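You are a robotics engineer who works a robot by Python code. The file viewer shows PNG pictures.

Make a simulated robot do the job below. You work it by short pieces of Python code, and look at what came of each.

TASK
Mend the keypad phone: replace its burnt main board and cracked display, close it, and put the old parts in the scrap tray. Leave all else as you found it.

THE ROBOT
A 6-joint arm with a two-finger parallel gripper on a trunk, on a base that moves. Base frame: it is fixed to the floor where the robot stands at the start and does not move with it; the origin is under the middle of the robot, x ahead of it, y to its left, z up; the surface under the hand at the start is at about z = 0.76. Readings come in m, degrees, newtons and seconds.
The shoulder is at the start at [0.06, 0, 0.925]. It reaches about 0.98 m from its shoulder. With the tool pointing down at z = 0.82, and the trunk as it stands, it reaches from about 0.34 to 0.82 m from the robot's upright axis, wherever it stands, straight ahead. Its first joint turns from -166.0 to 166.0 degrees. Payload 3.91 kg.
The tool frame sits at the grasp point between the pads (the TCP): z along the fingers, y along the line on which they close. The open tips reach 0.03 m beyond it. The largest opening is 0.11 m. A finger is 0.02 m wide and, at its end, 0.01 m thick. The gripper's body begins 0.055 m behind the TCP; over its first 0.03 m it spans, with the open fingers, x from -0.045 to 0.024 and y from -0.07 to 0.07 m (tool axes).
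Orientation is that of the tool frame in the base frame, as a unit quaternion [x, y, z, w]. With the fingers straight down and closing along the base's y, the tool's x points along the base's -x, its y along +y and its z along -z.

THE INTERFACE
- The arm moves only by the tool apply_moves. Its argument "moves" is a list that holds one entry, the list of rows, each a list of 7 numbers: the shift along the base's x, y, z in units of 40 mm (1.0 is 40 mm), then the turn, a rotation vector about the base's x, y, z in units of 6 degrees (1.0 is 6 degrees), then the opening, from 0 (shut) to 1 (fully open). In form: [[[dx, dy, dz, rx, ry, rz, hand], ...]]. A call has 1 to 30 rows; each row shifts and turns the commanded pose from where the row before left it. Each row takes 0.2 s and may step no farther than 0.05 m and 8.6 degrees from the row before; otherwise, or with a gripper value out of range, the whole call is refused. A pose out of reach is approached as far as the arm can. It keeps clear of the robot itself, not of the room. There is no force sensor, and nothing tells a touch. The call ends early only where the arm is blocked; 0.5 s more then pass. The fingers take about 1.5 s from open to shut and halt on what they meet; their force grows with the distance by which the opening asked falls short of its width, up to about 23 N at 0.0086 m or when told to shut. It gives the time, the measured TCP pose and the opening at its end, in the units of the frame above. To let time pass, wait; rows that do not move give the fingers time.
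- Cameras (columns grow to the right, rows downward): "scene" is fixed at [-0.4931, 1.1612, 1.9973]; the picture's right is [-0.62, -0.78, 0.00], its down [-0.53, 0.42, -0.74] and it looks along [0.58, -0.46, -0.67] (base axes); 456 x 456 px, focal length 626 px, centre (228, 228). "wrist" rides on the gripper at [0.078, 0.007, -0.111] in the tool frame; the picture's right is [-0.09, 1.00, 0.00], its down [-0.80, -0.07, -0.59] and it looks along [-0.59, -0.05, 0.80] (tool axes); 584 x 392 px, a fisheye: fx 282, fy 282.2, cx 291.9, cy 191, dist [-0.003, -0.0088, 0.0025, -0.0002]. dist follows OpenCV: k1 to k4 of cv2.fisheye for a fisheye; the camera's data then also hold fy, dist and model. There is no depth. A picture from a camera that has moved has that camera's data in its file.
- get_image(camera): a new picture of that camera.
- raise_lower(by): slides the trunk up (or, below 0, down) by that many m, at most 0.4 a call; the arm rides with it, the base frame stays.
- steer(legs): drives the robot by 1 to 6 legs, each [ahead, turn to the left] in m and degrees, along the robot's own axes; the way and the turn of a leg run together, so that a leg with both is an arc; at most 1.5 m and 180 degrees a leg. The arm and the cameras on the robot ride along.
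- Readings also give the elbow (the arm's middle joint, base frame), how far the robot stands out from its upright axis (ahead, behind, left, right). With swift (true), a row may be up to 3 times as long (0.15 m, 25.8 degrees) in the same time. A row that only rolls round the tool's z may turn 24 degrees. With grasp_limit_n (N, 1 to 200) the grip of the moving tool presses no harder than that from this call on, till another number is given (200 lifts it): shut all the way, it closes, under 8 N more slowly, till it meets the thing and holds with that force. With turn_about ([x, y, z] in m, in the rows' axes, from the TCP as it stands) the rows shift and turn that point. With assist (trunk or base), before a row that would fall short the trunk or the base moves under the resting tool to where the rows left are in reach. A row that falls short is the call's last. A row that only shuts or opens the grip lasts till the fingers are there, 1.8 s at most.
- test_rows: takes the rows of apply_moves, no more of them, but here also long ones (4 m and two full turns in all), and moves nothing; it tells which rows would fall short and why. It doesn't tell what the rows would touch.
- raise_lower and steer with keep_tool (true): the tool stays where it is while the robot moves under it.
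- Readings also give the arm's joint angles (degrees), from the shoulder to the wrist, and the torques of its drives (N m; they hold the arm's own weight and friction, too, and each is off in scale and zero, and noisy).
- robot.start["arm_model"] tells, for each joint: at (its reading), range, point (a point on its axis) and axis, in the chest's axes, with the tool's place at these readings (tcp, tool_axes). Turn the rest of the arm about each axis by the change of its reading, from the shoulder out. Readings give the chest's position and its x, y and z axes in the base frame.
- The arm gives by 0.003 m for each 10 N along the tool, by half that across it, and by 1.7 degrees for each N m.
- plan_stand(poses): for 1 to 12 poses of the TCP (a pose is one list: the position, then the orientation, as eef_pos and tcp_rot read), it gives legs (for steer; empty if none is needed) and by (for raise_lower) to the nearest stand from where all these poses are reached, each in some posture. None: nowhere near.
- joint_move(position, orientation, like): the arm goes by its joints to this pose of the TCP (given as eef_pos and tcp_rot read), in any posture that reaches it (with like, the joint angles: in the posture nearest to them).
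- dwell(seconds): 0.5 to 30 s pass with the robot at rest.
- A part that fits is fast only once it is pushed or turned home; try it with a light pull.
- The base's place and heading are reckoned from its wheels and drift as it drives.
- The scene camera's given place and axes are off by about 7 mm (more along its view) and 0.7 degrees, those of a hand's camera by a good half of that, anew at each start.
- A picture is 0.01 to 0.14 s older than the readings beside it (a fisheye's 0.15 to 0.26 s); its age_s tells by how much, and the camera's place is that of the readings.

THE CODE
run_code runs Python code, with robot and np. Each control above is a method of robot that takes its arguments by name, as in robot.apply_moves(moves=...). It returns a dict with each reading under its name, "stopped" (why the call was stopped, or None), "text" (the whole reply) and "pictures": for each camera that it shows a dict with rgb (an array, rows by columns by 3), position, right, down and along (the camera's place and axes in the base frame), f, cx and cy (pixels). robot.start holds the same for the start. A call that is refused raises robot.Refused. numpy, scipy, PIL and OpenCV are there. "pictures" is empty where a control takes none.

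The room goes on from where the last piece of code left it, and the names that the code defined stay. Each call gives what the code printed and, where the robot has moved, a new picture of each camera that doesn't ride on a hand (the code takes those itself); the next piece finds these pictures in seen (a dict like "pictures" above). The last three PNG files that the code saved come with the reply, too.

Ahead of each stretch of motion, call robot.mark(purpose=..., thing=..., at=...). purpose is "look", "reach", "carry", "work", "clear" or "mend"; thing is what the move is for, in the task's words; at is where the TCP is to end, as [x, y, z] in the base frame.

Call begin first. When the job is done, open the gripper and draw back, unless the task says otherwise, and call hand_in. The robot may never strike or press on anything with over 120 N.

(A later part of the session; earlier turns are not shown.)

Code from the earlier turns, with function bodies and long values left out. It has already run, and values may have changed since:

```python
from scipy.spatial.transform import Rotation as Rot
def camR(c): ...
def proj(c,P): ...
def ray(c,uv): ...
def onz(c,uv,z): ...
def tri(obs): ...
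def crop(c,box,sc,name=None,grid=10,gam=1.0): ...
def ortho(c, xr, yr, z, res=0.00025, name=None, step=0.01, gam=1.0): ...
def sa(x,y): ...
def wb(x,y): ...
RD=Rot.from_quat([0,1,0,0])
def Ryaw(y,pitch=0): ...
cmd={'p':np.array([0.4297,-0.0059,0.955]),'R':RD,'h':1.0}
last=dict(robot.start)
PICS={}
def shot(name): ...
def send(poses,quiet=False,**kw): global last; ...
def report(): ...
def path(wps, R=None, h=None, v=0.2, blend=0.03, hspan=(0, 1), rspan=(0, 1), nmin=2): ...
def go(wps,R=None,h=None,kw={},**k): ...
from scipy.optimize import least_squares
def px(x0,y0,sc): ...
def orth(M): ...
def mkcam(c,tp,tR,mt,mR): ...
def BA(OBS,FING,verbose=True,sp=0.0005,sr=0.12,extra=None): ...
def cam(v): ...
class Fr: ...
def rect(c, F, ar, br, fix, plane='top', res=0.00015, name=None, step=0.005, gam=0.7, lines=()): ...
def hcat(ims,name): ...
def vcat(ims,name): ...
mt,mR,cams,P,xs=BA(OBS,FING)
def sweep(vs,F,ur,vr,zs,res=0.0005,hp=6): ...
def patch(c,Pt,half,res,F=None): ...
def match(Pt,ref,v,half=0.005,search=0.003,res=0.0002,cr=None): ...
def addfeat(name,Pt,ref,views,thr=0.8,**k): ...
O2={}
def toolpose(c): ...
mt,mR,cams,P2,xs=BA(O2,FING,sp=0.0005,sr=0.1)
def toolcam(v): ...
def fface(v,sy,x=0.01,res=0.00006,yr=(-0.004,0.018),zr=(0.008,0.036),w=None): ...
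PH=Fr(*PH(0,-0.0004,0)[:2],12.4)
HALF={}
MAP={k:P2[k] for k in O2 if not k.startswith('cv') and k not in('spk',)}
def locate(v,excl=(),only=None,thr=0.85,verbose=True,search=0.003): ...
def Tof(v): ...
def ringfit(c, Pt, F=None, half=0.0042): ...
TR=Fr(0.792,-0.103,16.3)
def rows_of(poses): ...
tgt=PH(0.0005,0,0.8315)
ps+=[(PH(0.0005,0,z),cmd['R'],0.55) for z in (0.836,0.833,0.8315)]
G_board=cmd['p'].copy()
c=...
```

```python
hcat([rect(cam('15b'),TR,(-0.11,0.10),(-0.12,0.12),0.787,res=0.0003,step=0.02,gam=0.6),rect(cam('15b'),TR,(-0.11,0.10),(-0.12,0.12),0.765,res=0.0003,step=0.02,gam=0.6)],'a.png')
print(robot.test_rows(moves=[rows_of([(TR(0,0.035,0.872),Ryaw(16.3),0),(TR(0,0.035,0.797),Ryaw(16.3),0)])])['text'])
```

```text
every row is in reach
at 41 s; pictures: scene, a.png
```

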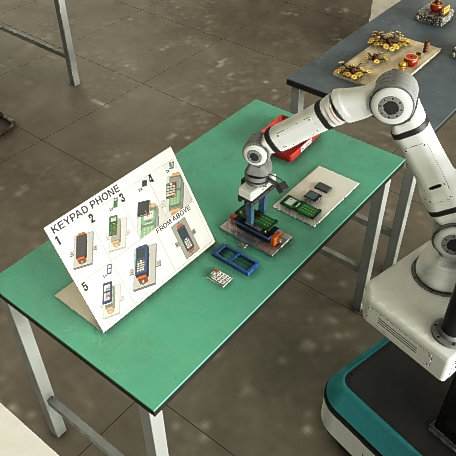

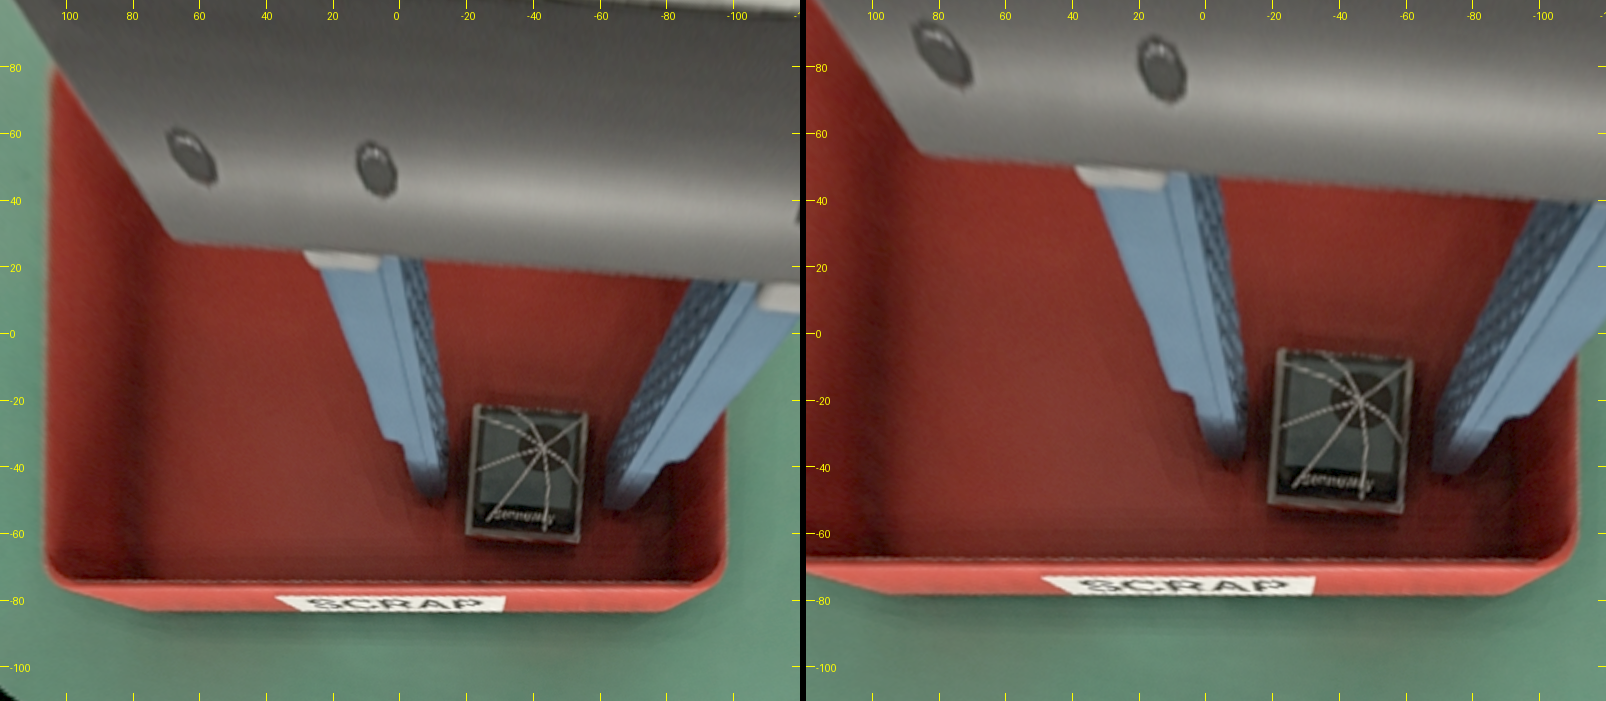

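```python
tgt=TR(0.002,0.038,0.7972)
ps=path([cmd['p']+np.array([0.004,-0.006,0.02]),TR(0.002,0.038,0.874),TR(0.002,0.038,0.805)],R=Ryaw(16.3),v=0.22,blend=0.045,rspan=(0.1,0.8))
ps+=[(TR(0.002,0.038,z),Ryaw(16.3),0.0) for z in (0.8,0.798,0.7972)]
robot.mark(purpose='carry',thing='burnt main board to the scrap tray',at=tgt.tolist())
send(ps)
c=shot('19')
crop(c,(0,0,584,392),2,'w.png',grid=50)
# pose of the new board on its stand, from its pads
pads_model={(i,j):np.array([-0.00657-0.0101*i,0.01131*(j-1)]) for i in range(5) for j in range(3)}
for v in ('1','2','6','7','12b','16'):
    A=[];B=[]
    for (i,j),m in pads_model.items():
        if (i,j) in((4,2),(3,2)): continue
        Q,sc=ringfit(cam(v),np.r_[MAP[f'p{i}{j}'][:2],0.7781])
        if sc>0.7: A.append(m);B.append(Q[:2])
    A=np.array(A);B=np.array(B)
    if len(A)<5: continue
    a=A-A.mean(0);b=B-B.mean(0); th=np.arctan2((a[:,0]*b[:,1]-a[:,1]*b[:,0]).sum(),(a*b).sum())
    Rz=np.array([[np.cos(th),-np.sin(th)],[np.sin(th),np.cos(th)]]); o=B.mean(0)-Rz@A.mean(0)
    print(v,len(A),(o*1000).round(2),np.degrees(th).round(2),'rms',(np.sqrt(((A@Rz.T+o-B)**2).sum(1).mean())*1000).round(2))
print('hole2 old',(PH.inv(ringfit(cam('16'),PH(0.0397,-0.009,0.8065))[0])*1000).round(2),'new',ringfit(cam('1'),np.r_[P['hole2'][:2],0.7778],half=0.003))
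```

```text
t 44.9 pos [0.7834, -0.0638, 0.7973] err mm [0.1 2.2 0.1] rot err [-0.21 -0.15 -0.09] w 0.0454 tq [-0.84, -28.8, -0.06, -8.87, -0.05, 0.05, 0.03] stopped None
1 13 [491.81 113.92] 12.85 rms 0.14
2 13 [491.8  113.94] 12.87 rms 0.13
6 13 [491.86 113.83] 12.67 rms 0.15
7 13 [491.81 113.92] 12.89 rms 0.15
12b 13 [491.75 113.93] 12.93 rms 0.12
16 13 [491.82 113.82] 12.85 rms 0.13
hole2 old [ 39.78  -9.01 806.5 ] new (array([0.53219103, 0.115299  , 0.7778    ]), 0)
at 45 s; pictures: scene, w.png
```

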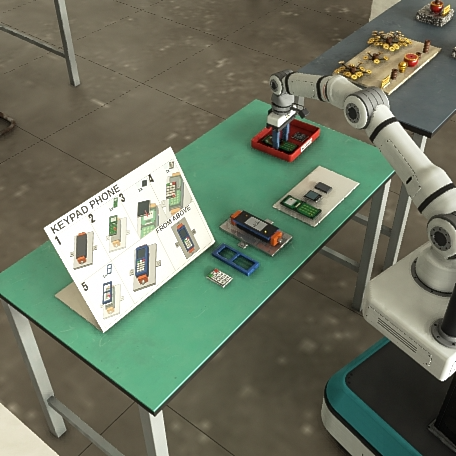

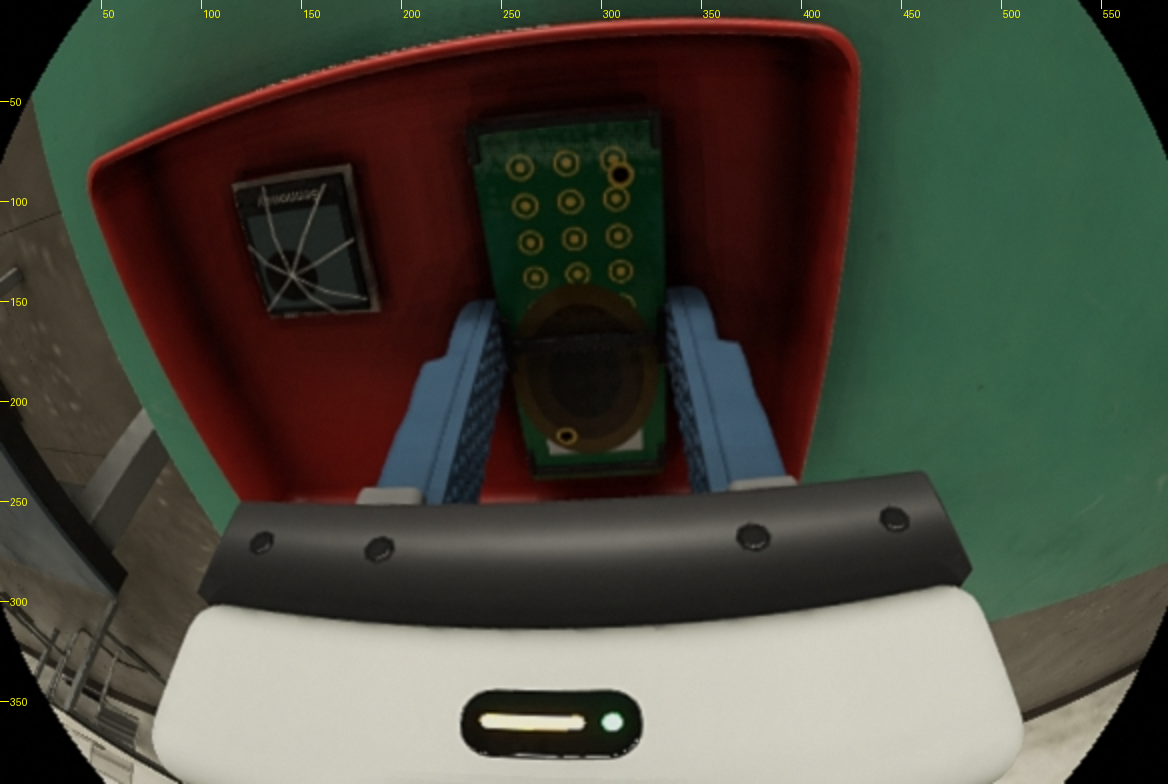

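```python
NB=Fr(0.49181,0.1139,12.85)
robot.mark(purpose='clear',thing='burnt main board',at=TR(0.002,0.038,0.84).tolist())
send([(cmd['p'],cmd['R'],0.52)],quiet=True); shot('19b')
tgt=NB(0.0003,0,0.8031)
robot.mark(purpose='reach',thing='new main board',at=tgt.tolist())
Rn=Ryaw(12.7)
ps=path([TR(0.002,0.038,0.862),NB(0.0003,0,0.856),NB(0.0003,0,0.814)],R=Rn,v=0.2,blend=0.04,rspan=(0.15,0.8))
ps+=[(NB(0.0003,0,z),Rn,0.52) for z in (0.808,0.8047,0.8031)]
send(ps)
c=shot('20'); T=locate('20',excl=('k','crack','ob')); print('in NB',(NB.inv(T[0])*1000).round(2))
crop(c,(0,0,584,392),2,'w.png',grid=50)
hcat([crop(PICS[v],(200,20,380,250),4,gam=0.6,grid=20) for v in ('17','20')],'a.png')
```

```text
t 49.6 pos [0.4926, 0.1151, 0.8031] err mm [0.5 1.1 0. ] rot err [-0.09 -0.24 -0.3 ] w 0.0573 tq [-0.39, -16.81, -0.09, -6.93, 0.0, 0.09, -0.01] stopped None
20 n 25 inl 19 med 0.3 TCP in PH [ -43.07 -162.97  803.76] +- [0.05 0.04 0.09] minus cmd [-0.19  1.4   0.66] rot [ 0.   -0.11  0.05]
in NB [1.2000e-01 1.4000e+00 8.0376e+02]
at 50 s; pictures: scene, w.png, a.png
```

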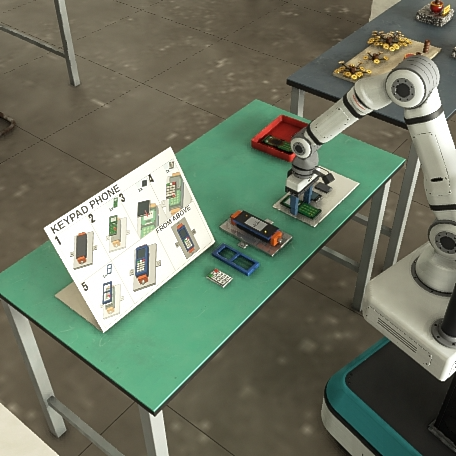

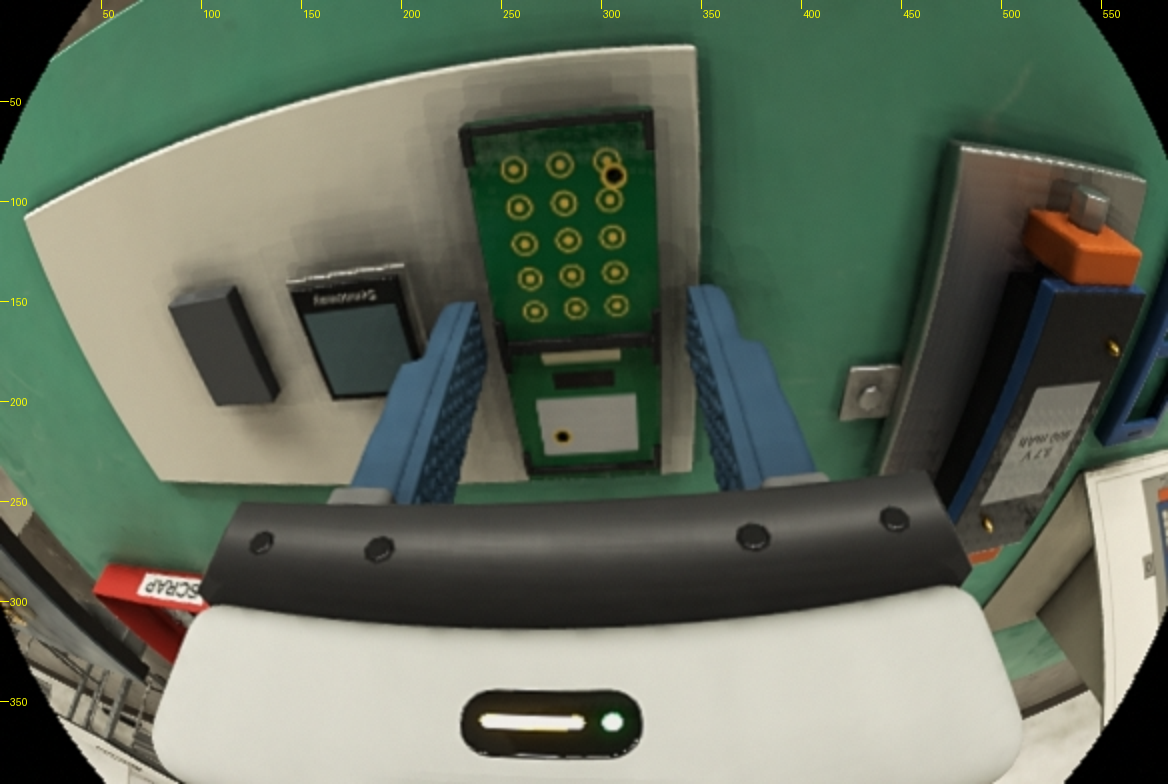

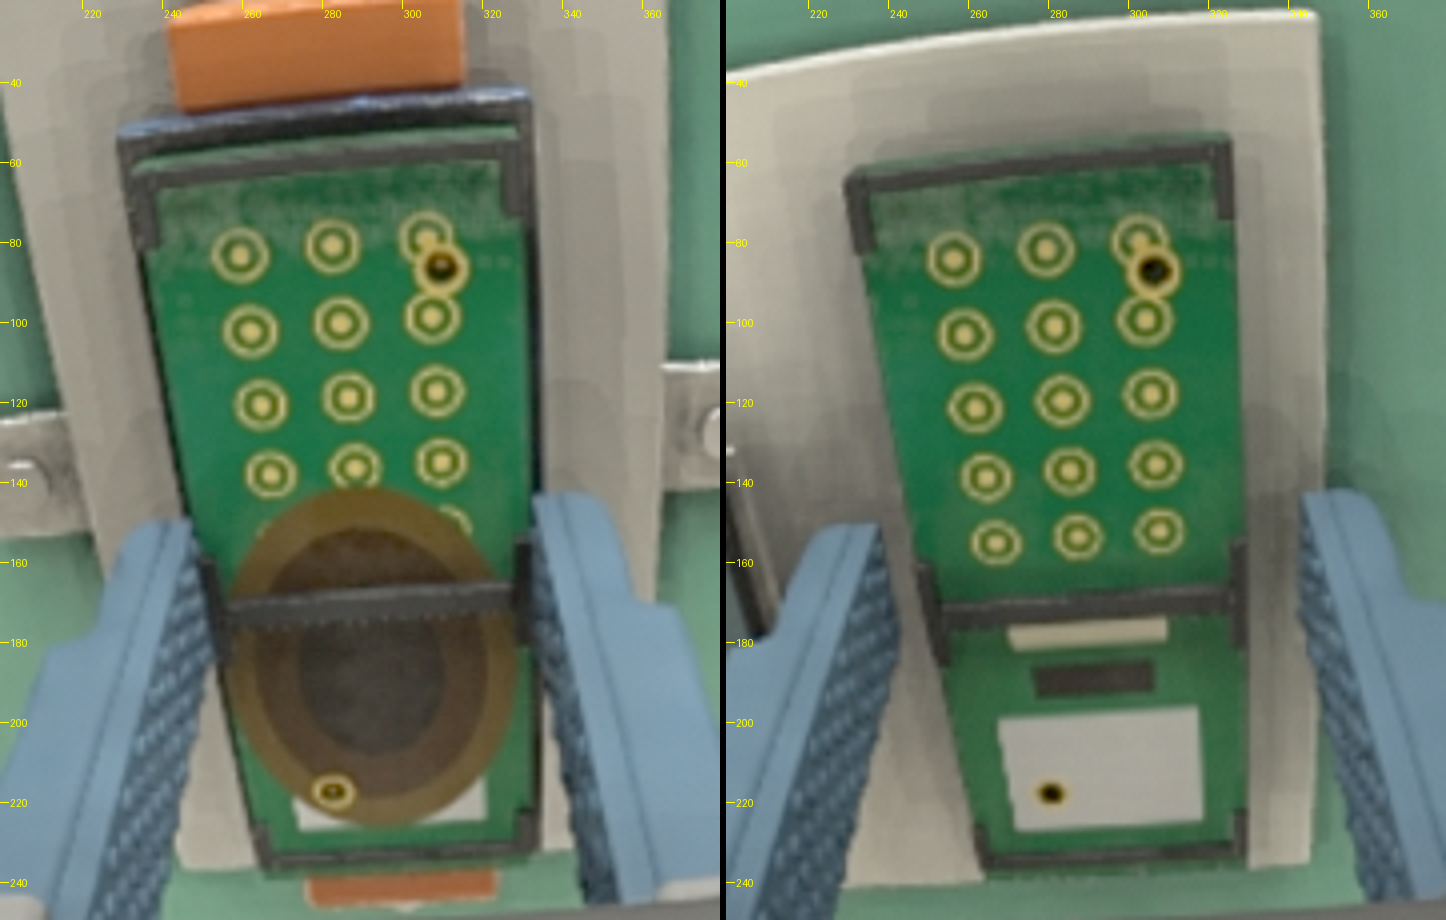

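```python
g=cmd['p']+NB.R@np.array([0.0002,-0.0013,0])
robot.mark(purpose='reach',thing='new main board',at=g.tolist())
send([(g,cmd['R'],0.5),(g,cmd['R'],0.0)])
c=shot('21')
# part frames: x along the phone, y left, z up, as a pose in a "level hand" frame (tool frame turned by RD)
def handcam(v):
    return mkcam(PICS[v],np.zeros(3),RD.as_matrix(),mt,mR)
board_model={k:np.r_[m,0] for k,m in pads_model.items() if k not in((4,2),(3,2))}
board_model['h2']=np.array([0.03975,-0.0088,0])
def board_pose(c,p0_,yaw0,skip=(),verbose=True,tilt=0.3):
    F=Fr(p0_[0],p0_[1],yaw0); U={}
    for k,m in board_model.items():
        if k in skip: continue
        Q0=F(m[0],m[1],p0_[2]); uv=proj(c,Q0)
        if not(8<uv[1]<240): continue
        Q,sc=ringfit(c,Q0,F,half=0.003 if k=='h2' else 0.0042)
        if sc>0.75: U[k]=proj(c,Q)
    M=np.array([board_model[k] for k in U]); UV=np.array(list(U.values()))
    def f(x): return np.r_[((proj(c,M@(Rot.from_rotvec(x[3:]).as_matrix()).T+x[:3])-UV)/0.1).ravel(),x[3:5]/np.radians(tilt)]
    s=least_squares(f,np.r_[p0_,0,0,np.radians(yaw0)],loss='soft_l1',x_scale=0.001)
    if verbose: print(len(U),'h2' in U,'pos',(s.x[:3]*1000).round(2),'rot',np.degrees(s.x[3:]).round(2),'rms px',(np.sqrt(np.mean(s.fun**2))*0.1).round(2))
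    return s.x[:3],Rot.from_rotvec(s.x[3:])
oldskip=[(0,0),(0,1),(0,2),(1,1)]
for v in ('17','18','19'): board_pose(handcam(v),np.array([0,0,-0.0257]),0,skip=oldskip,tilt=2)
for v in ('20','21'): board_pose(handcam(v),np.array([0,-0.0007,-0.0257]),0,tilt=2)
hcat([crop(PICS[v],(200,20,380,250),4,gam=0.6,grid=20) for v in ('17','21')],'a.png')
```

```text
t 51.0 pos [0.4915, 0.1144, 0.8035] err mm [-1.1  1.7  0.4] rot err [-0.09 -0.24 -0.3 ] w 0.0452 tq [0.0, -16.73, -0.06, -6.48, -0.07, 0.16, -0.02] stopped None
10 True pos [ -0.4    0.06 -25.55] rot [ 0.02  0.02 -0.12] rms px 0.05
10 True pos [ -0.42   0.06 -25.54] rot [ 0.03  0.1  -0.14] rms px 0.06
9 True pos [ -0.37   0.05 -25.55] rot [-0.07  0.02 -0.16] rms px 0.07
14 True pos [-1.000e-02 -1.430e+00 -2.581e+01] rot [ 0.31 -0.05  0.03] rms px 0.06
14 True pos [  0.04   0.07 -25.23] rot [ 0.16  0.09 -0.  ] rms px 0.06
at 51 s; pictures: scene, a.png
```

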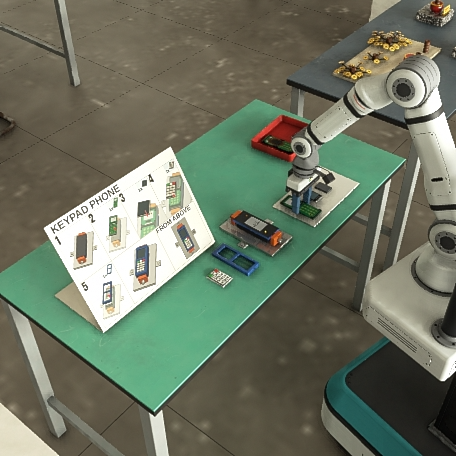

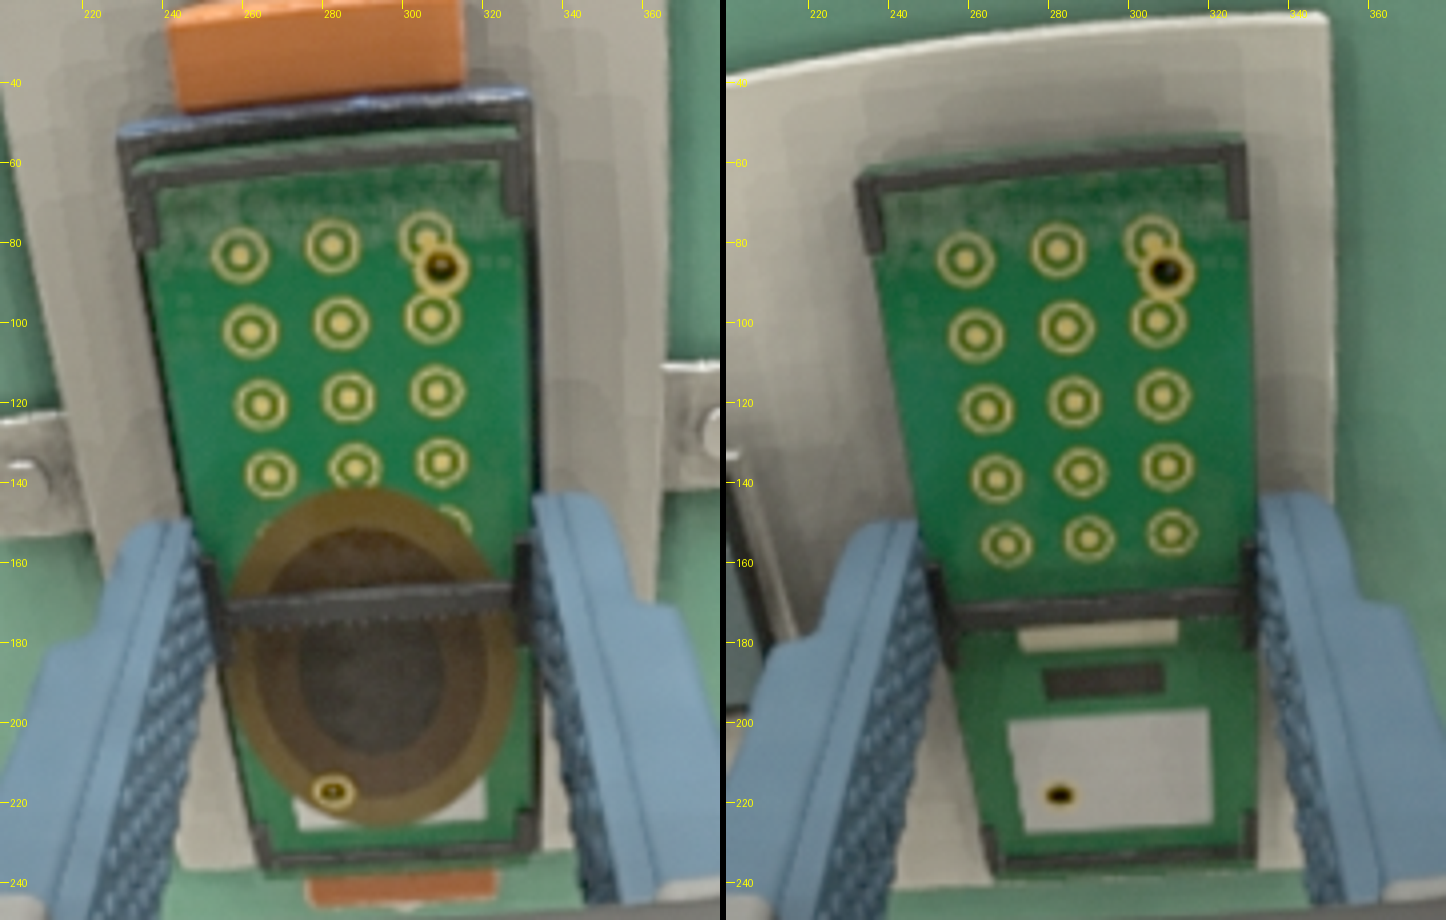

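```python
for k in list(MAP):
    if k.startswith(('k','crack','ob','hole2','sh')) or (k[0]=='p' and k[1].isdigit()): del MAP[k]
def newfeat(name,ref,uv,z,views,half=0.004,thr=0.85):
    Pt=onz(cam(ref),uv,z)
    for it in range(3):
        o={ref:tuple(proj(cam(ref),Pt))}
        for v in views:
            if v==ref: continue
            q=proj(cam(v),Pt)
            if not(6<q[0]<578 and 6<q[1]<240): continue
            u_,sc=match(Pt,ref,v,half=half)
            if u_ is not None and sc>thr: o[v]=u_
        if len(o)<2: print(name,'fail'); return
        Q,e=tri([(cam(v),u_) for v,u_ in o.items()])
        bad=[v for v,ee in zip(o,e) if np.linalg.norm(ee)>0.6 and v!=ref]
        if bad and len(o)-len(bad)>=2 and it>0:
            for b in bad: del o[b]
            Q,e=tri([(cam(v),u_) for v,u_ in o.items()])
        Pt=onz(cam(ref),uv,Q[2])
    MAP[name]=Q; O2[name]=o; HALF[name]=half
    print(name,(PH.inv(Q)*1000).round(1),list(o),np.round(np.sqrt(np.mean(np.square(e))),2))
crop(PICS['17'],(0,0,584,260),3,'a.png',grid=20,gam=0.7)
```

```text
at 51 s; pictures: a.png
```

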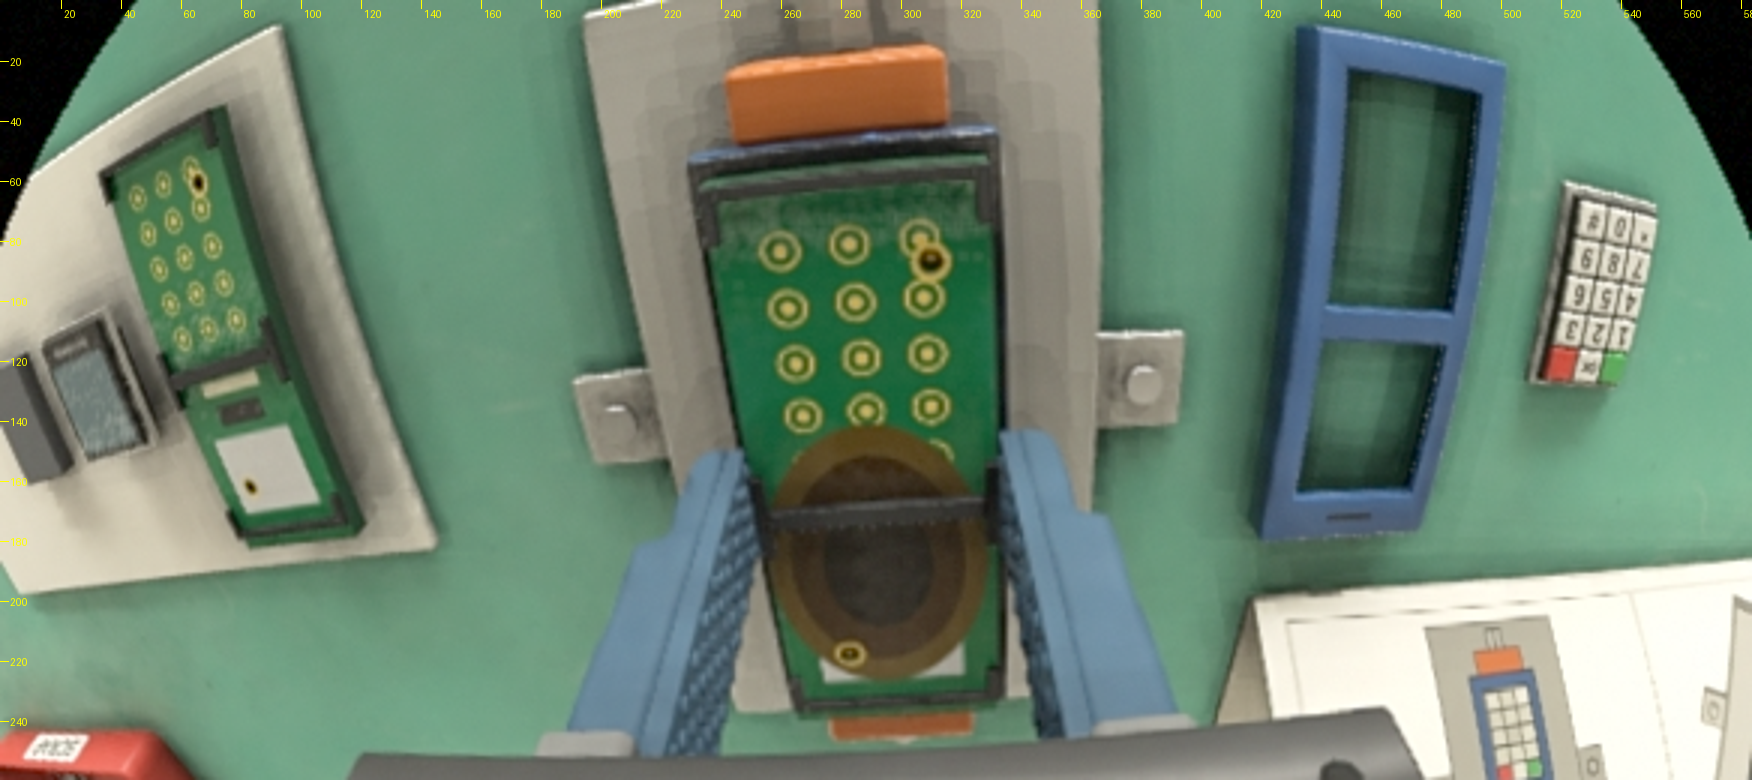

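```python
p3=px(0,0,3); VS=['6','7b','9','10','12b','13','14','16','17','18']; VK=['12b','13','14','16','17','18']
for n,xy,z,vs,hf in [('jawNR',(727,75),0.797,VS,0.003),('jawNL',(943,52),0.797,VS,0.003),('jawFR',(737,142),0.797,VS,0.002),('jawFL',(946,124),0.797,VS,0.002),
 ('sNR',(690,158),0.8,VS,0.002),('sNL',(997,130),0.8,VS,0.002),('boltR',(620,420),0.767,VS,0.006),('boltL',(1143,383),0.767,VS,0.006),
 ('cov1',(1349,69),0.772,VS,0.004),('cov2',(1477,93),0.772,VS,0.004),('cov3',(1322,325),0.772,VS,0.006),('cov4',(1449,329),0.772,VS,0.006),('cov5',(1349,517),0.772,VS,0.007),('cov6',(1418,529),0.772,VS,0.004),('cov7',(1503,67),0.772,VS,0.004),
 ('key1',(1592,220),0.768,VK,0.005),('key2',(1613,263),0.768,VK,0.005),('key3',(1605,300),0.768,VK,0.005),('key4',(1588,364),0.768,VK,0.006),('key5',(1574,331),0.768,VK,0.005),
 ('card1',(1253,598),0.763,VS,0.008),('card2',(1286,620),0.77,VS,0.008),('card3',(1497,660),0.79,VS,0.008)]:
    newfeat(n,'17',p3(*xy),z,vs,half=hf)
print(list(MAP))
```

```text
jawNR [-77.4 -12.6 825.9] ['17', '16', '18'] 0.3
jawNL [-75.8  19.8 758.3] ['17', '16', '18'] 0.13
jawFR [-65.1 -16.6 799.8] ['17', '6', '9', '10', '18'] 0.54
jawFL [-64.8  17.1 798.7] ['17', '7b', '9', '10', '16'] 0.33
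sNR [-63.6 -25.  800.5] ['17', '6', '7b', '9', '10', '16', '18'] 0.28
sNL [-63.7  25.2 801.4] ['17', '6', '7b', '9', '10', '16'] 0.41
boltR [ -1.2 -60.5 766.2] ['17', '9', '10', '12b', '13', '14', '16', '18'] 0.23
boltL [ -0.9  61.8 766. ] ['17', '7b', '9', '10', '12b', '13', '14', '16', '18'] 0.19
cov1 [-76.8 102.8 774.3] ['17', '6', '7b', '9', '10', '16', '18'] 0.17
cov2 [-76.8 137.7 774.3] ['17', '6', '7b', '9', '10', '16', '18'] 0.14
cov3 [-17.4 103.2 771.6] ['17', '6', '7b', '9', '10', '12b', '13', '14', '16'] 0.21
cov4 [-18.3 139.9 772.6] ['17', '6', '7b', '9', '10', '12b', '13', '14', '16', '18'] 0.17
cov5 [ 36.  122.  771.7] ['17', '7b', '10', '13', '14'] 0.23
cov6 [ 41.1 146.7 771.7] ['17', '6', '7b', '9', '10', '12b', '13', '14', '16', '18'] 0.25
cov7 [-84.4 146.2 772.9] ['17', '6', '7b', '9', '10', '16', '18'] 0.19
key1 [-50.9 187.6 769. ] ['17', '12b', '13', '14', '16', '18'] 0.22
key2 [-40.3 199.2 769.5] ['17', '12b', '13', '14', '16', '18'] 0.25
key3 [-29.5 199.2 769.4] ['17', '12b', '13', '14', '16', '18'] 0.24
key4 [ -9.7 199.1 768.8] ['17', '12b', '13', '14', '16', '18'] 0.25
key5 [-19.1 189.2 769.1] ['17', '12b', '13', '14', '16', '18'] 0.25
card1 [ 66.1 101.  765.5] ['17', '6', '9', '10', '13', '14', '16', '18'] 0.26
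card2 [ 71.1 110.8 770.4] ['17', '6', '7b', '9', '10', '12b', '14', '16', '18'] 0.25
card3 [ 80.8 184.3 787.5] ['17', '6', '7b', '9', '10', '12b', '13', '14', '16', '18'] 0.23
['matNL', 'matFL', 'matFR', 'matNR', 'plFR', 'plFL', 'tabLN', 'tabLF', 'tabN', 'tabF', 'scr', 'spot', 'dispFR', 'dispFL', 'blkFR', 'plNR', 'jawNR', 'jawNL', 'jawFR', 'jawFL', 'sNR', 'sNL', 'boltR', 'boltL', 'cov1', 'cov2', 'cov3', 'cov4', 'cov5', 'cov6', 'cov7', 'key1', 'key2', 'key3', 'key4', 'key5', 'card1', 'card2', 'card3']
at 51 s; pictures: none, as the robot has not moved
```

```python
for k in ('jawNR','jawNL','jawFR'): del MAP[k]
import copy
for v in ('16','17','18'):
    keep=(cams[v],PICS[v]['T'],copy.deepcopy(O2)); locate(v); cams[v],PICS[v]['T']=keep[:2]; O2.clear(); O2.update(keep[2])
for v in ('12b','16','17'):
    p_,R_=board_pose(cam(v),PH(0,-0.0003,0.8065),12.5,skip=oldskip+(['h2'] if v=='12b' else []),verbose=False); print(v,(PH.inv(p_)*1000).round(2),np.degrees(R_.as_rotvec()).round(2))
print('pin',[ (z,proj(cam('20'),PH(-0.0431,0.0124,z)).round(1),proj(cam('20'),PH(0.0398,-0.009,z)).round(1)) for z in (0.800,0.806)])
hcat([crop(PICS['20'],(540,160,575,190),12,gam=0.6,grid=5),crop(PICS['20'],(478,247,513,277),12,gam=0.6,grid=5)],'b.png')
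tgt=PH(0.0003,-0.0004,0.8395)
Rb=Ryaw(12.4)
robot.mark(purpose='carry',thing='new main board to the shell',at=tgt.tolist())
ps=path([cmd['p']+np.array([0,0,0.06]),PH(0.0003,-0.0004,0.866),PH(0.0003,-0.0004,0.846)],R=Rb,v=0.13,blend=0.035)
ps+=[(PH(0.0003,-0.0004,z),Rb,0.0) for z in (0.842,0.8402,0.8395)]
send(ps)
c=shot('22'); locate('22'); board_pose(handcam('22'),np.array([0,0,-0.0253]),0,tilt=2)
hcat([crop(PICS[v],(200,20,380,250),4,gam=0.6,grid=20) for v in ('17','22')],'a.png')
```

```text
16 n 30 inl 28 med 0.14 TCP in PH [-1.1000e-01 -2.0000e-01  8.3235e+02] +- [0.05 0.05 0.05] minus cmd [-0.61 -0.2   0.85] rot [ 0.19 -0.14  0.16]
17 n 30 inl 28 med 0.14 TCP in PH [ 5.7000e-01 -5.0000e-02  8.3189e+02] +- [0.07 0.06 0.06] minus cmd [ 0.07 -0.05  0.39] rot [ 0.2  -0.09  0.17]
18 n 28 inl 24 med 0.13 TCP in PH [2.800e-01 5.000e-02 8.516e+02] +- [0.08 0.08 0.07] minus cmd [-0.22  0.05 -1.9 ] rot [ 0.27 -0.2   0.2 ]
12b [ 4.0000e-02 -2.3000e-01  8.0649e+02] [ 0.11 -0.06 12.59]
16 [ 5.0000e-02 -2.6000e-01  8.0641e+02] [ 6.000e-02 -1.000e-02  1.248e+01]
17 [ 2.0000e-02 -2.4000e-01  8.0663e+02] [ 0.17 -0.14 12.48]
pin [(0.8, array([553.1, 171.5]), array([492.9, 259.6])), (0.806, array([558.1, 176.6]), array([495.9, 265.2]))]
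t 54.3 pos [0.4986, 0.2838, 0.8383] err mm [-0.5  0.4 -1.2] rot err [-0.09 -0.24  0.  ] w 0.0452 tq [-0.06, -19.98, -0.1, -7.85, -0.06, 0.06, -0.03] stopped None
22 n 30 inl 29 med 0.13 TCP in PH [6.7000e-01 8.7000e-01 8.3981e+02] +- [0.07 0.06 0.06] minus cmd [0.37 1.27 0.31] rot [ 0.11 -0.17  0.15]
14 True pos [  0.06   0.07 -25.26] rot [0.2  0.16 0.  ] rms px 0.06
at 54 s; pictures: scene, b.png, a.png
```

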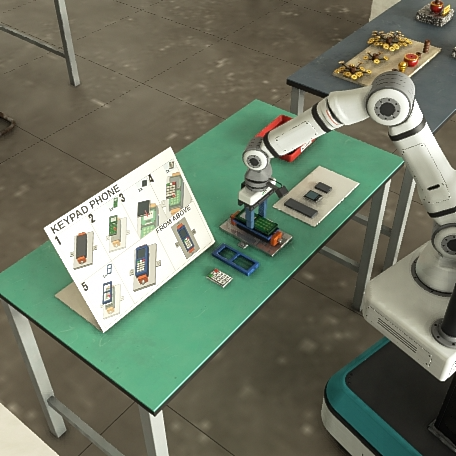

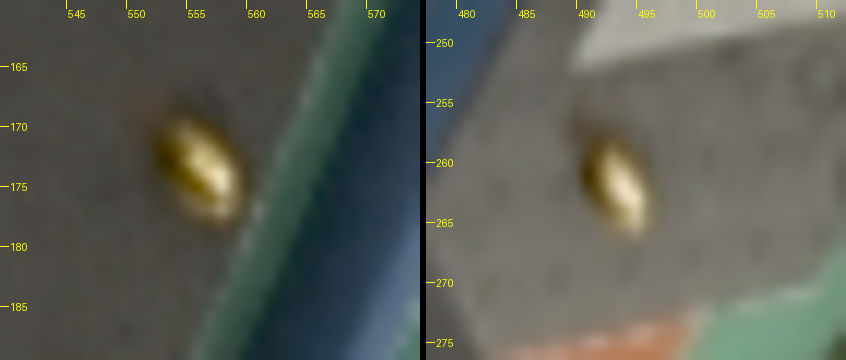

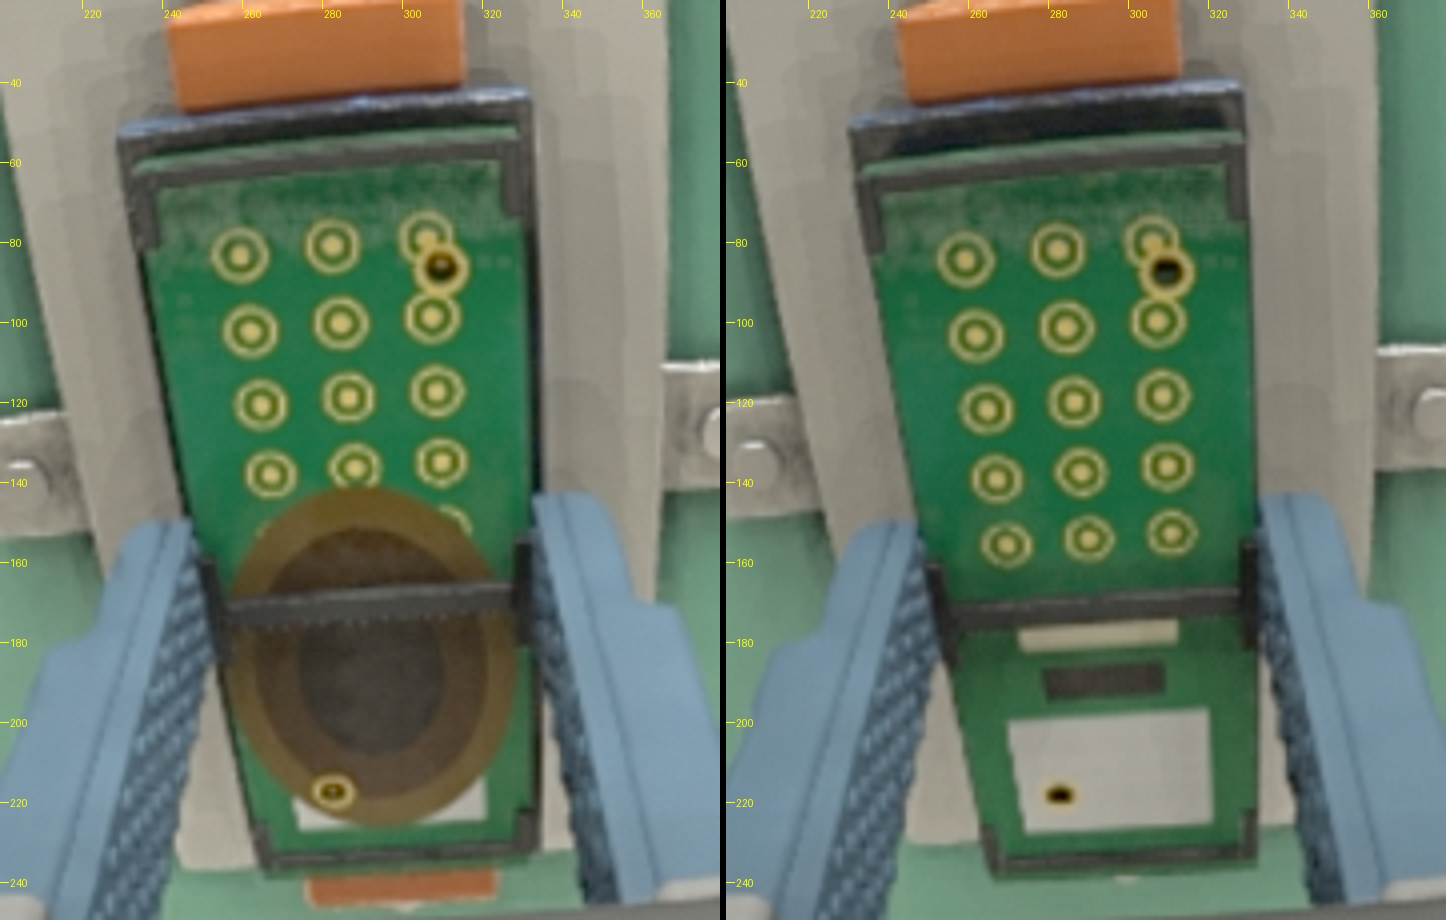

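```python
def bp(v,z):
    p_,R_=board_pose(cam(v),PH(0,0,z),12.5,verbose=False); print(v,'board in PH',(PH.inv(p_)*1000).round(2),np.degrees(R_.as_rotvec()).round(2)); return PH.inv(p_)
b=bp('22',0.8145)
d=PH.R@np.array([0.0001-b[0],-0.00015-b[1],0]); print(d@PH.R*1000)
p1=cmd['p']+d+np.array([0,0,-0.0008]); p2=p1+np.array([0,0,-0.0014])
robot.mark(purpose='carry',thing='new main board on to the pins',at=p2.tolist())
send([(p1,cmd['R'],0),(p2,cmd['R'],0)])
c=shot('23'); T=locate('23'); b=bp('23',T[0][2]-0.0253)
```

```text
22 board in PH [7.5000e-01 9.5000e-01 8.1462e+02] [ 0.13  0.08 12.51]
[-0.65331189 -1.10335352  0.        ]
t 55.1 pos [0.4983, 0.284, 0.8378] err mm [-0.4  1.8  0.5] rot err [-0.09 -0.24  0.  ] w 0.0452 tq [-0.21, -19.08, -0.09, -8.11, 0.0, 0.01, -0.05] stopped None
23 n 32 inl 28 med 0.17 TCP in PH [-6.1000e-01 -6.2000e-01  8.3765e+02] +- [0.09 0.06 0.06] minus cmd [-0.26  0.88  0.35] rot [ 0.11 -0.18  0.15]
23 board in PH [-4.9000e-01 -5.0000e-01  8.1241e+02] [ 1.800e-01 -1.000e-02  1.254e+01]
at 55 s; pictures: scene
```

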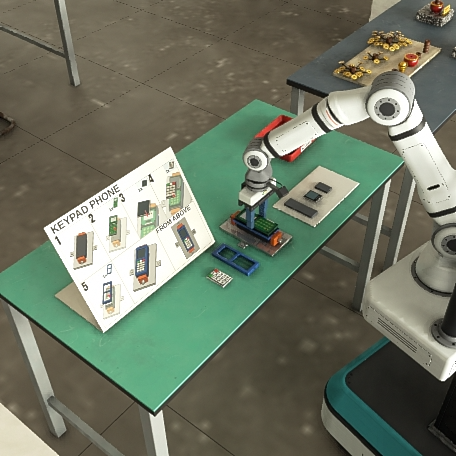

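```python
p0_=cmd['p']+PH.R@np.array([0.0003,0.0002,0])
end=p0_+np.array([0,0,-0.008])
robot.mark(purpose='work',thing='press the new main board home',at=end.tolist())
send([(p0_+np.array([0,0,-z]),cmd['R'],0) for z in (0.001,0.0025,0.004,0.0055,0.007,0.008)])
c=shot('24'); T=locate('24'); b=bp('24',T[0][2]-0.0253); board_pose(handcam('24'),np.array([0,0,-0.0253]),0,tilt=2)
hcat([crop(PICS[v],(200,20,380,250),4,gam=0.6,grid=20) for v in ('17','24')],'a.png')
```

```text
t 56.4 pos [0.4997, 0.284, 0.8311] err mm [0.8 1.6 1.8] rot err [-0.09 -0.24  0.  ] w 0.0452 tq [-0.28, -16.14, -0.13, -6.02, -0.13, -0.22, 0.09] stopped None
24 n 30 inl 29 med 0.14 TCP in PH [ 5.0000e-02 -3.9000e-01  8.3155e+02] +- [0.06 0.05 0.05] minus cmd [0.11 0.91 2.25] rot [ 0.11 -0.18  0.13]
24 board in PH [ 2.1000e-01 -2.7000e-01  8.0636e+02] [ 0.13 -0.3  12.52]
14 True pos [  0.11   0.07 -25.24] rot [ 0.14 -0.22  0.02] rms px 0.06
at 56 s; pictures: scene, a.png
```

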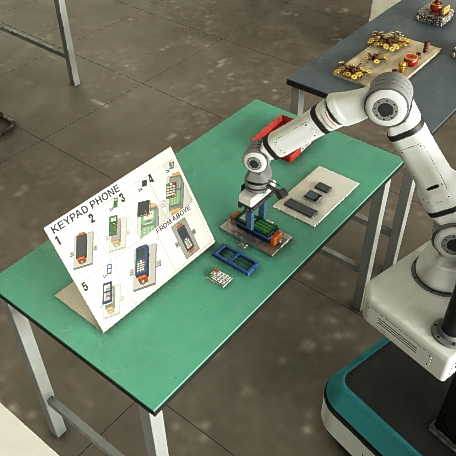

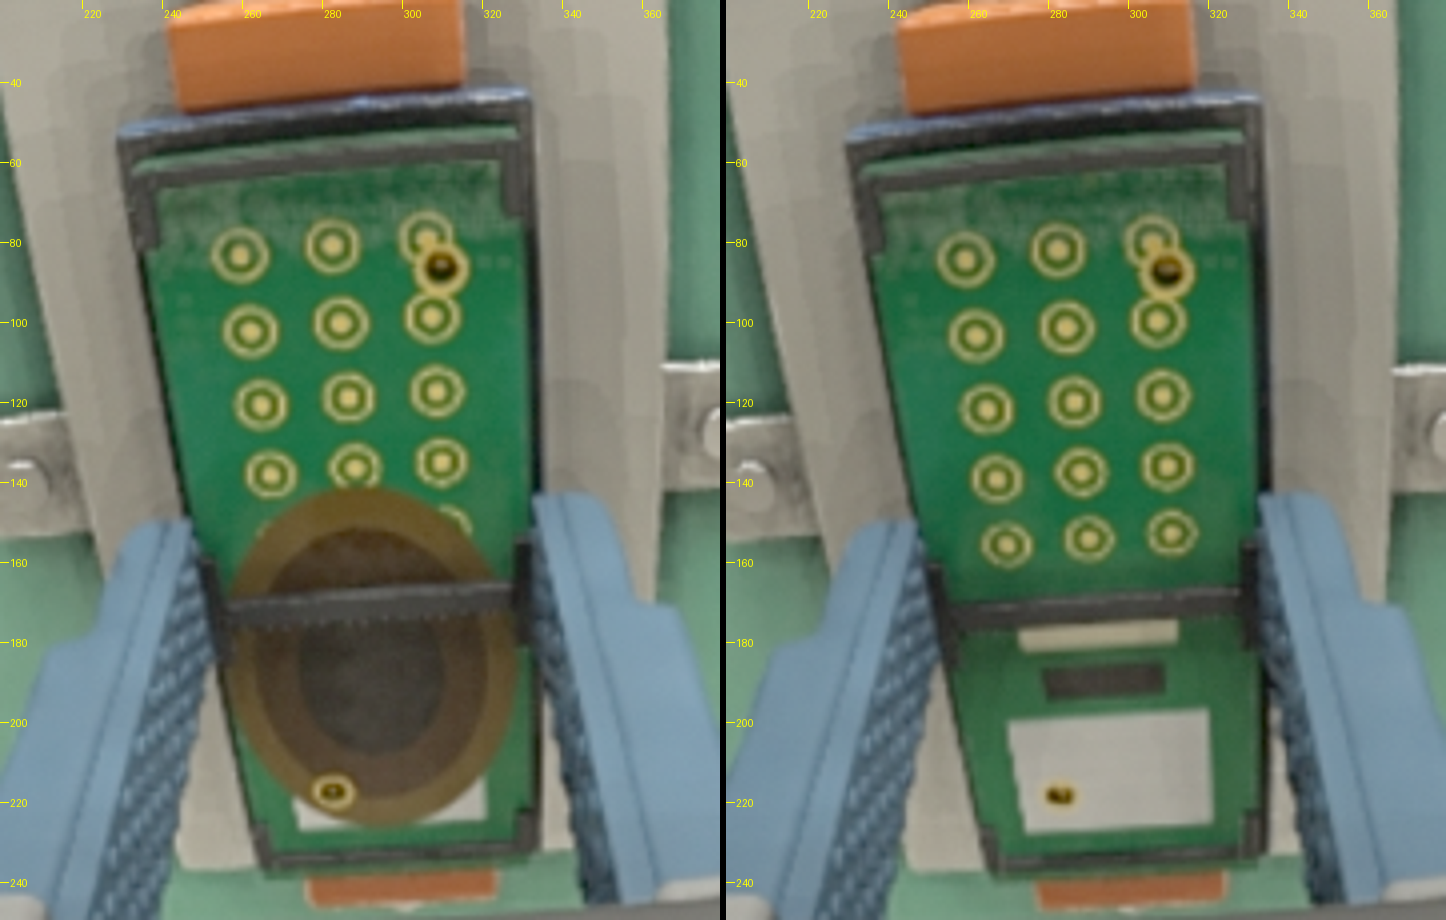

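```python
p0_=cmd['p'].copy()
robot.mark(purpose='work',thing='press the new main board home',at=(p0_+np.array([0,0,-0.0025])).tolist())
send([(p0_+np.array([0,0,z]),cmd['R'],0) for z in (-0.0013,-0.0025)])
c=shot('25'); T=locate('25'); b=bp('25',0.8064)
robot.mark(purpose='work',thing='light pull on the new main board',at=(p0_+np.array([0,0,0.0042])).tolist())
send([(p0_+np.array([0,0,z]),cmd['R'],0) for z in (0.0,0.0025,0.0042)])
c=shot('26'); T=locate('26'); b=bp('26',0.8064)
```

```text
t 57.0 pos [0.4997, 0.284, 0.8311] err mm [0.8 1.6 4.3] rot err [-0.09 -0.24  0.  ] w 0.0452 tq [-0.15, -12.61, -0.12, -4.51, -0.06, -0.19, -0.01] stopped None
25 n 29 inl 28 med 0.17 TCP in PH [ 4.0000e-02 -4.1000e-01  8.3153e+02] +- [0.07 0.06 0.06] minus cmd [0.09 0.9  4.73] rot [ 0.12 -0.21  0.15]
25 board in PH [ 1.9000e-01 -2.8000e-01  8.0632e+02] [ 0.19 -0.16 12.54]
t 58.0 pos [0.4987, 0.2833, 0.8347] err mm [-0.2  0.9  1.2] rot err [-0.1  -0.13  0.  ] w 0.0452 tq [-0.07, -20.18, 0.03, -7.94, -0.07, 0.08, -0.01] stopped None
26 n 27 inl 25 med 0.18 TCP in PH [ 1.0000e-02 -4.9000e-01  8.3204e+02] +- [0.09 0.08 0.1 ] minus cmd [ 0.06  0.81 -1.46] rot [ 0.15 -0.1   0.14]
26 board in PH [ 1.4000e-01 -3.5000e-01  8.0684e+02] [ 0.17 -0.19 12.54]
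at 58 s; pictures: scene
```

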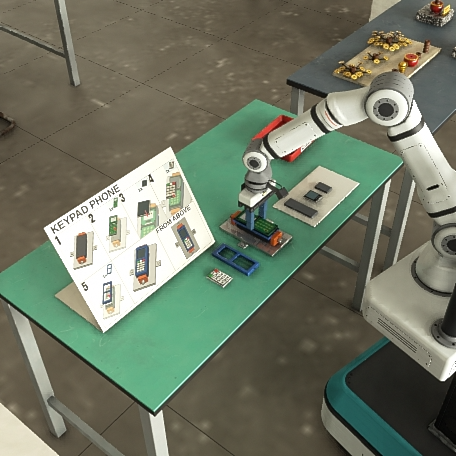

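```python
send([(p0_+np.array([0,0,z]),cmd['R'],0) for z in (0.0055,)])
c=shot('27'); T=locate('27'); b=bp('27',0.807)
```

```text
t 58.5 pos [0.4985, 0.2839, 0.8351] err mm [-0.4  1.5  0.3] rot err [-0.09 -0.24  0.  ] w 0.0452 tq [-0.32, -20.18, -0.15, -8.15, -0.02, 0.18, -0.01] stopped None
27 n 27 inl 25 med 0.14 TCP in PH [ 1.7000e-01 -4.3000e-01  8.3356e+02] +- [0.07 0.06 0.07] minus cmd [ 0.22  0.87 -1.24] rot [ 0.13 -0.13  0.15]
27 board in PH [ 2.8000e-01 -2.9000e-01  8.0841e+02] [ 0.21 -0.11 12.57]
at 59 s; pictures: scene
```

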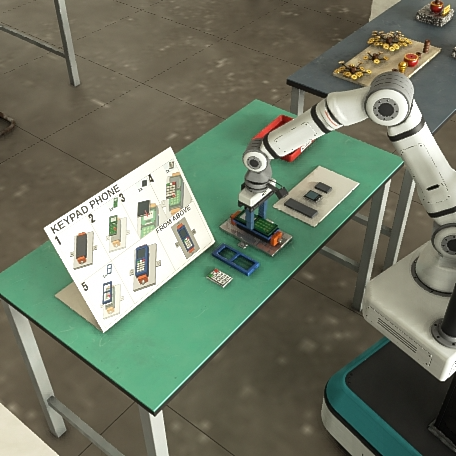

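```python
robot.mark(purpose='work',thing='press the new main board home',at=(p0_+np.array([0,0,-0.0058])).tolist())
send([(p0_+np.array([0,0,z]),cmd['R'],0) for z in (0.003,0.0,-0.0025,-0.0045,-0.0058)])
c=shot('28'); T=locate('28'); b=bp('28',0.8064)
# new display: where it lies, and the old one as it sat in the hand
ND=Fr(0.509,0.05,12.85)
hcat([rect(cam(v),ND,(-0.035,0.035),(-0.03,0.03),0.7757,res=0.00012,gam=0.55) for v in ('0','1','20')],'a.png')
HF=Fr(0,0,0)
rect(handcam('13'),HF,(-0.035,0.035),(-0.03,0.03),0.8115-0.83658,res=0.00012,gam=0.55,name='b.png')
```

```text
t 59.7 pos [0.4998, 0.2846, 0.831] err mm [0.9 2.2 7.5] rot err [ 0.02 -0.23  0.12] w 0.0452 tq [1.04, -9.3, -0.02, -3.45, -0.51, -0.64, 0.03] stopped None
28 n 21 inl 18 med 0.17 TCP in PH [ 3.8000e-01 -4.2000e-01  8.3139e+02] +- [0.09 0.08 0.07] minus cmd [0.44 0.89 7.89] rot [ 0.18 -0.14  0.17]
28 board in PH [ 5.3000e-01 -2.7000e-01  8.0621e+02] [ 0.17 -0.32 12.57]
at 60 s; pictures: scene, a.png, b.png
```

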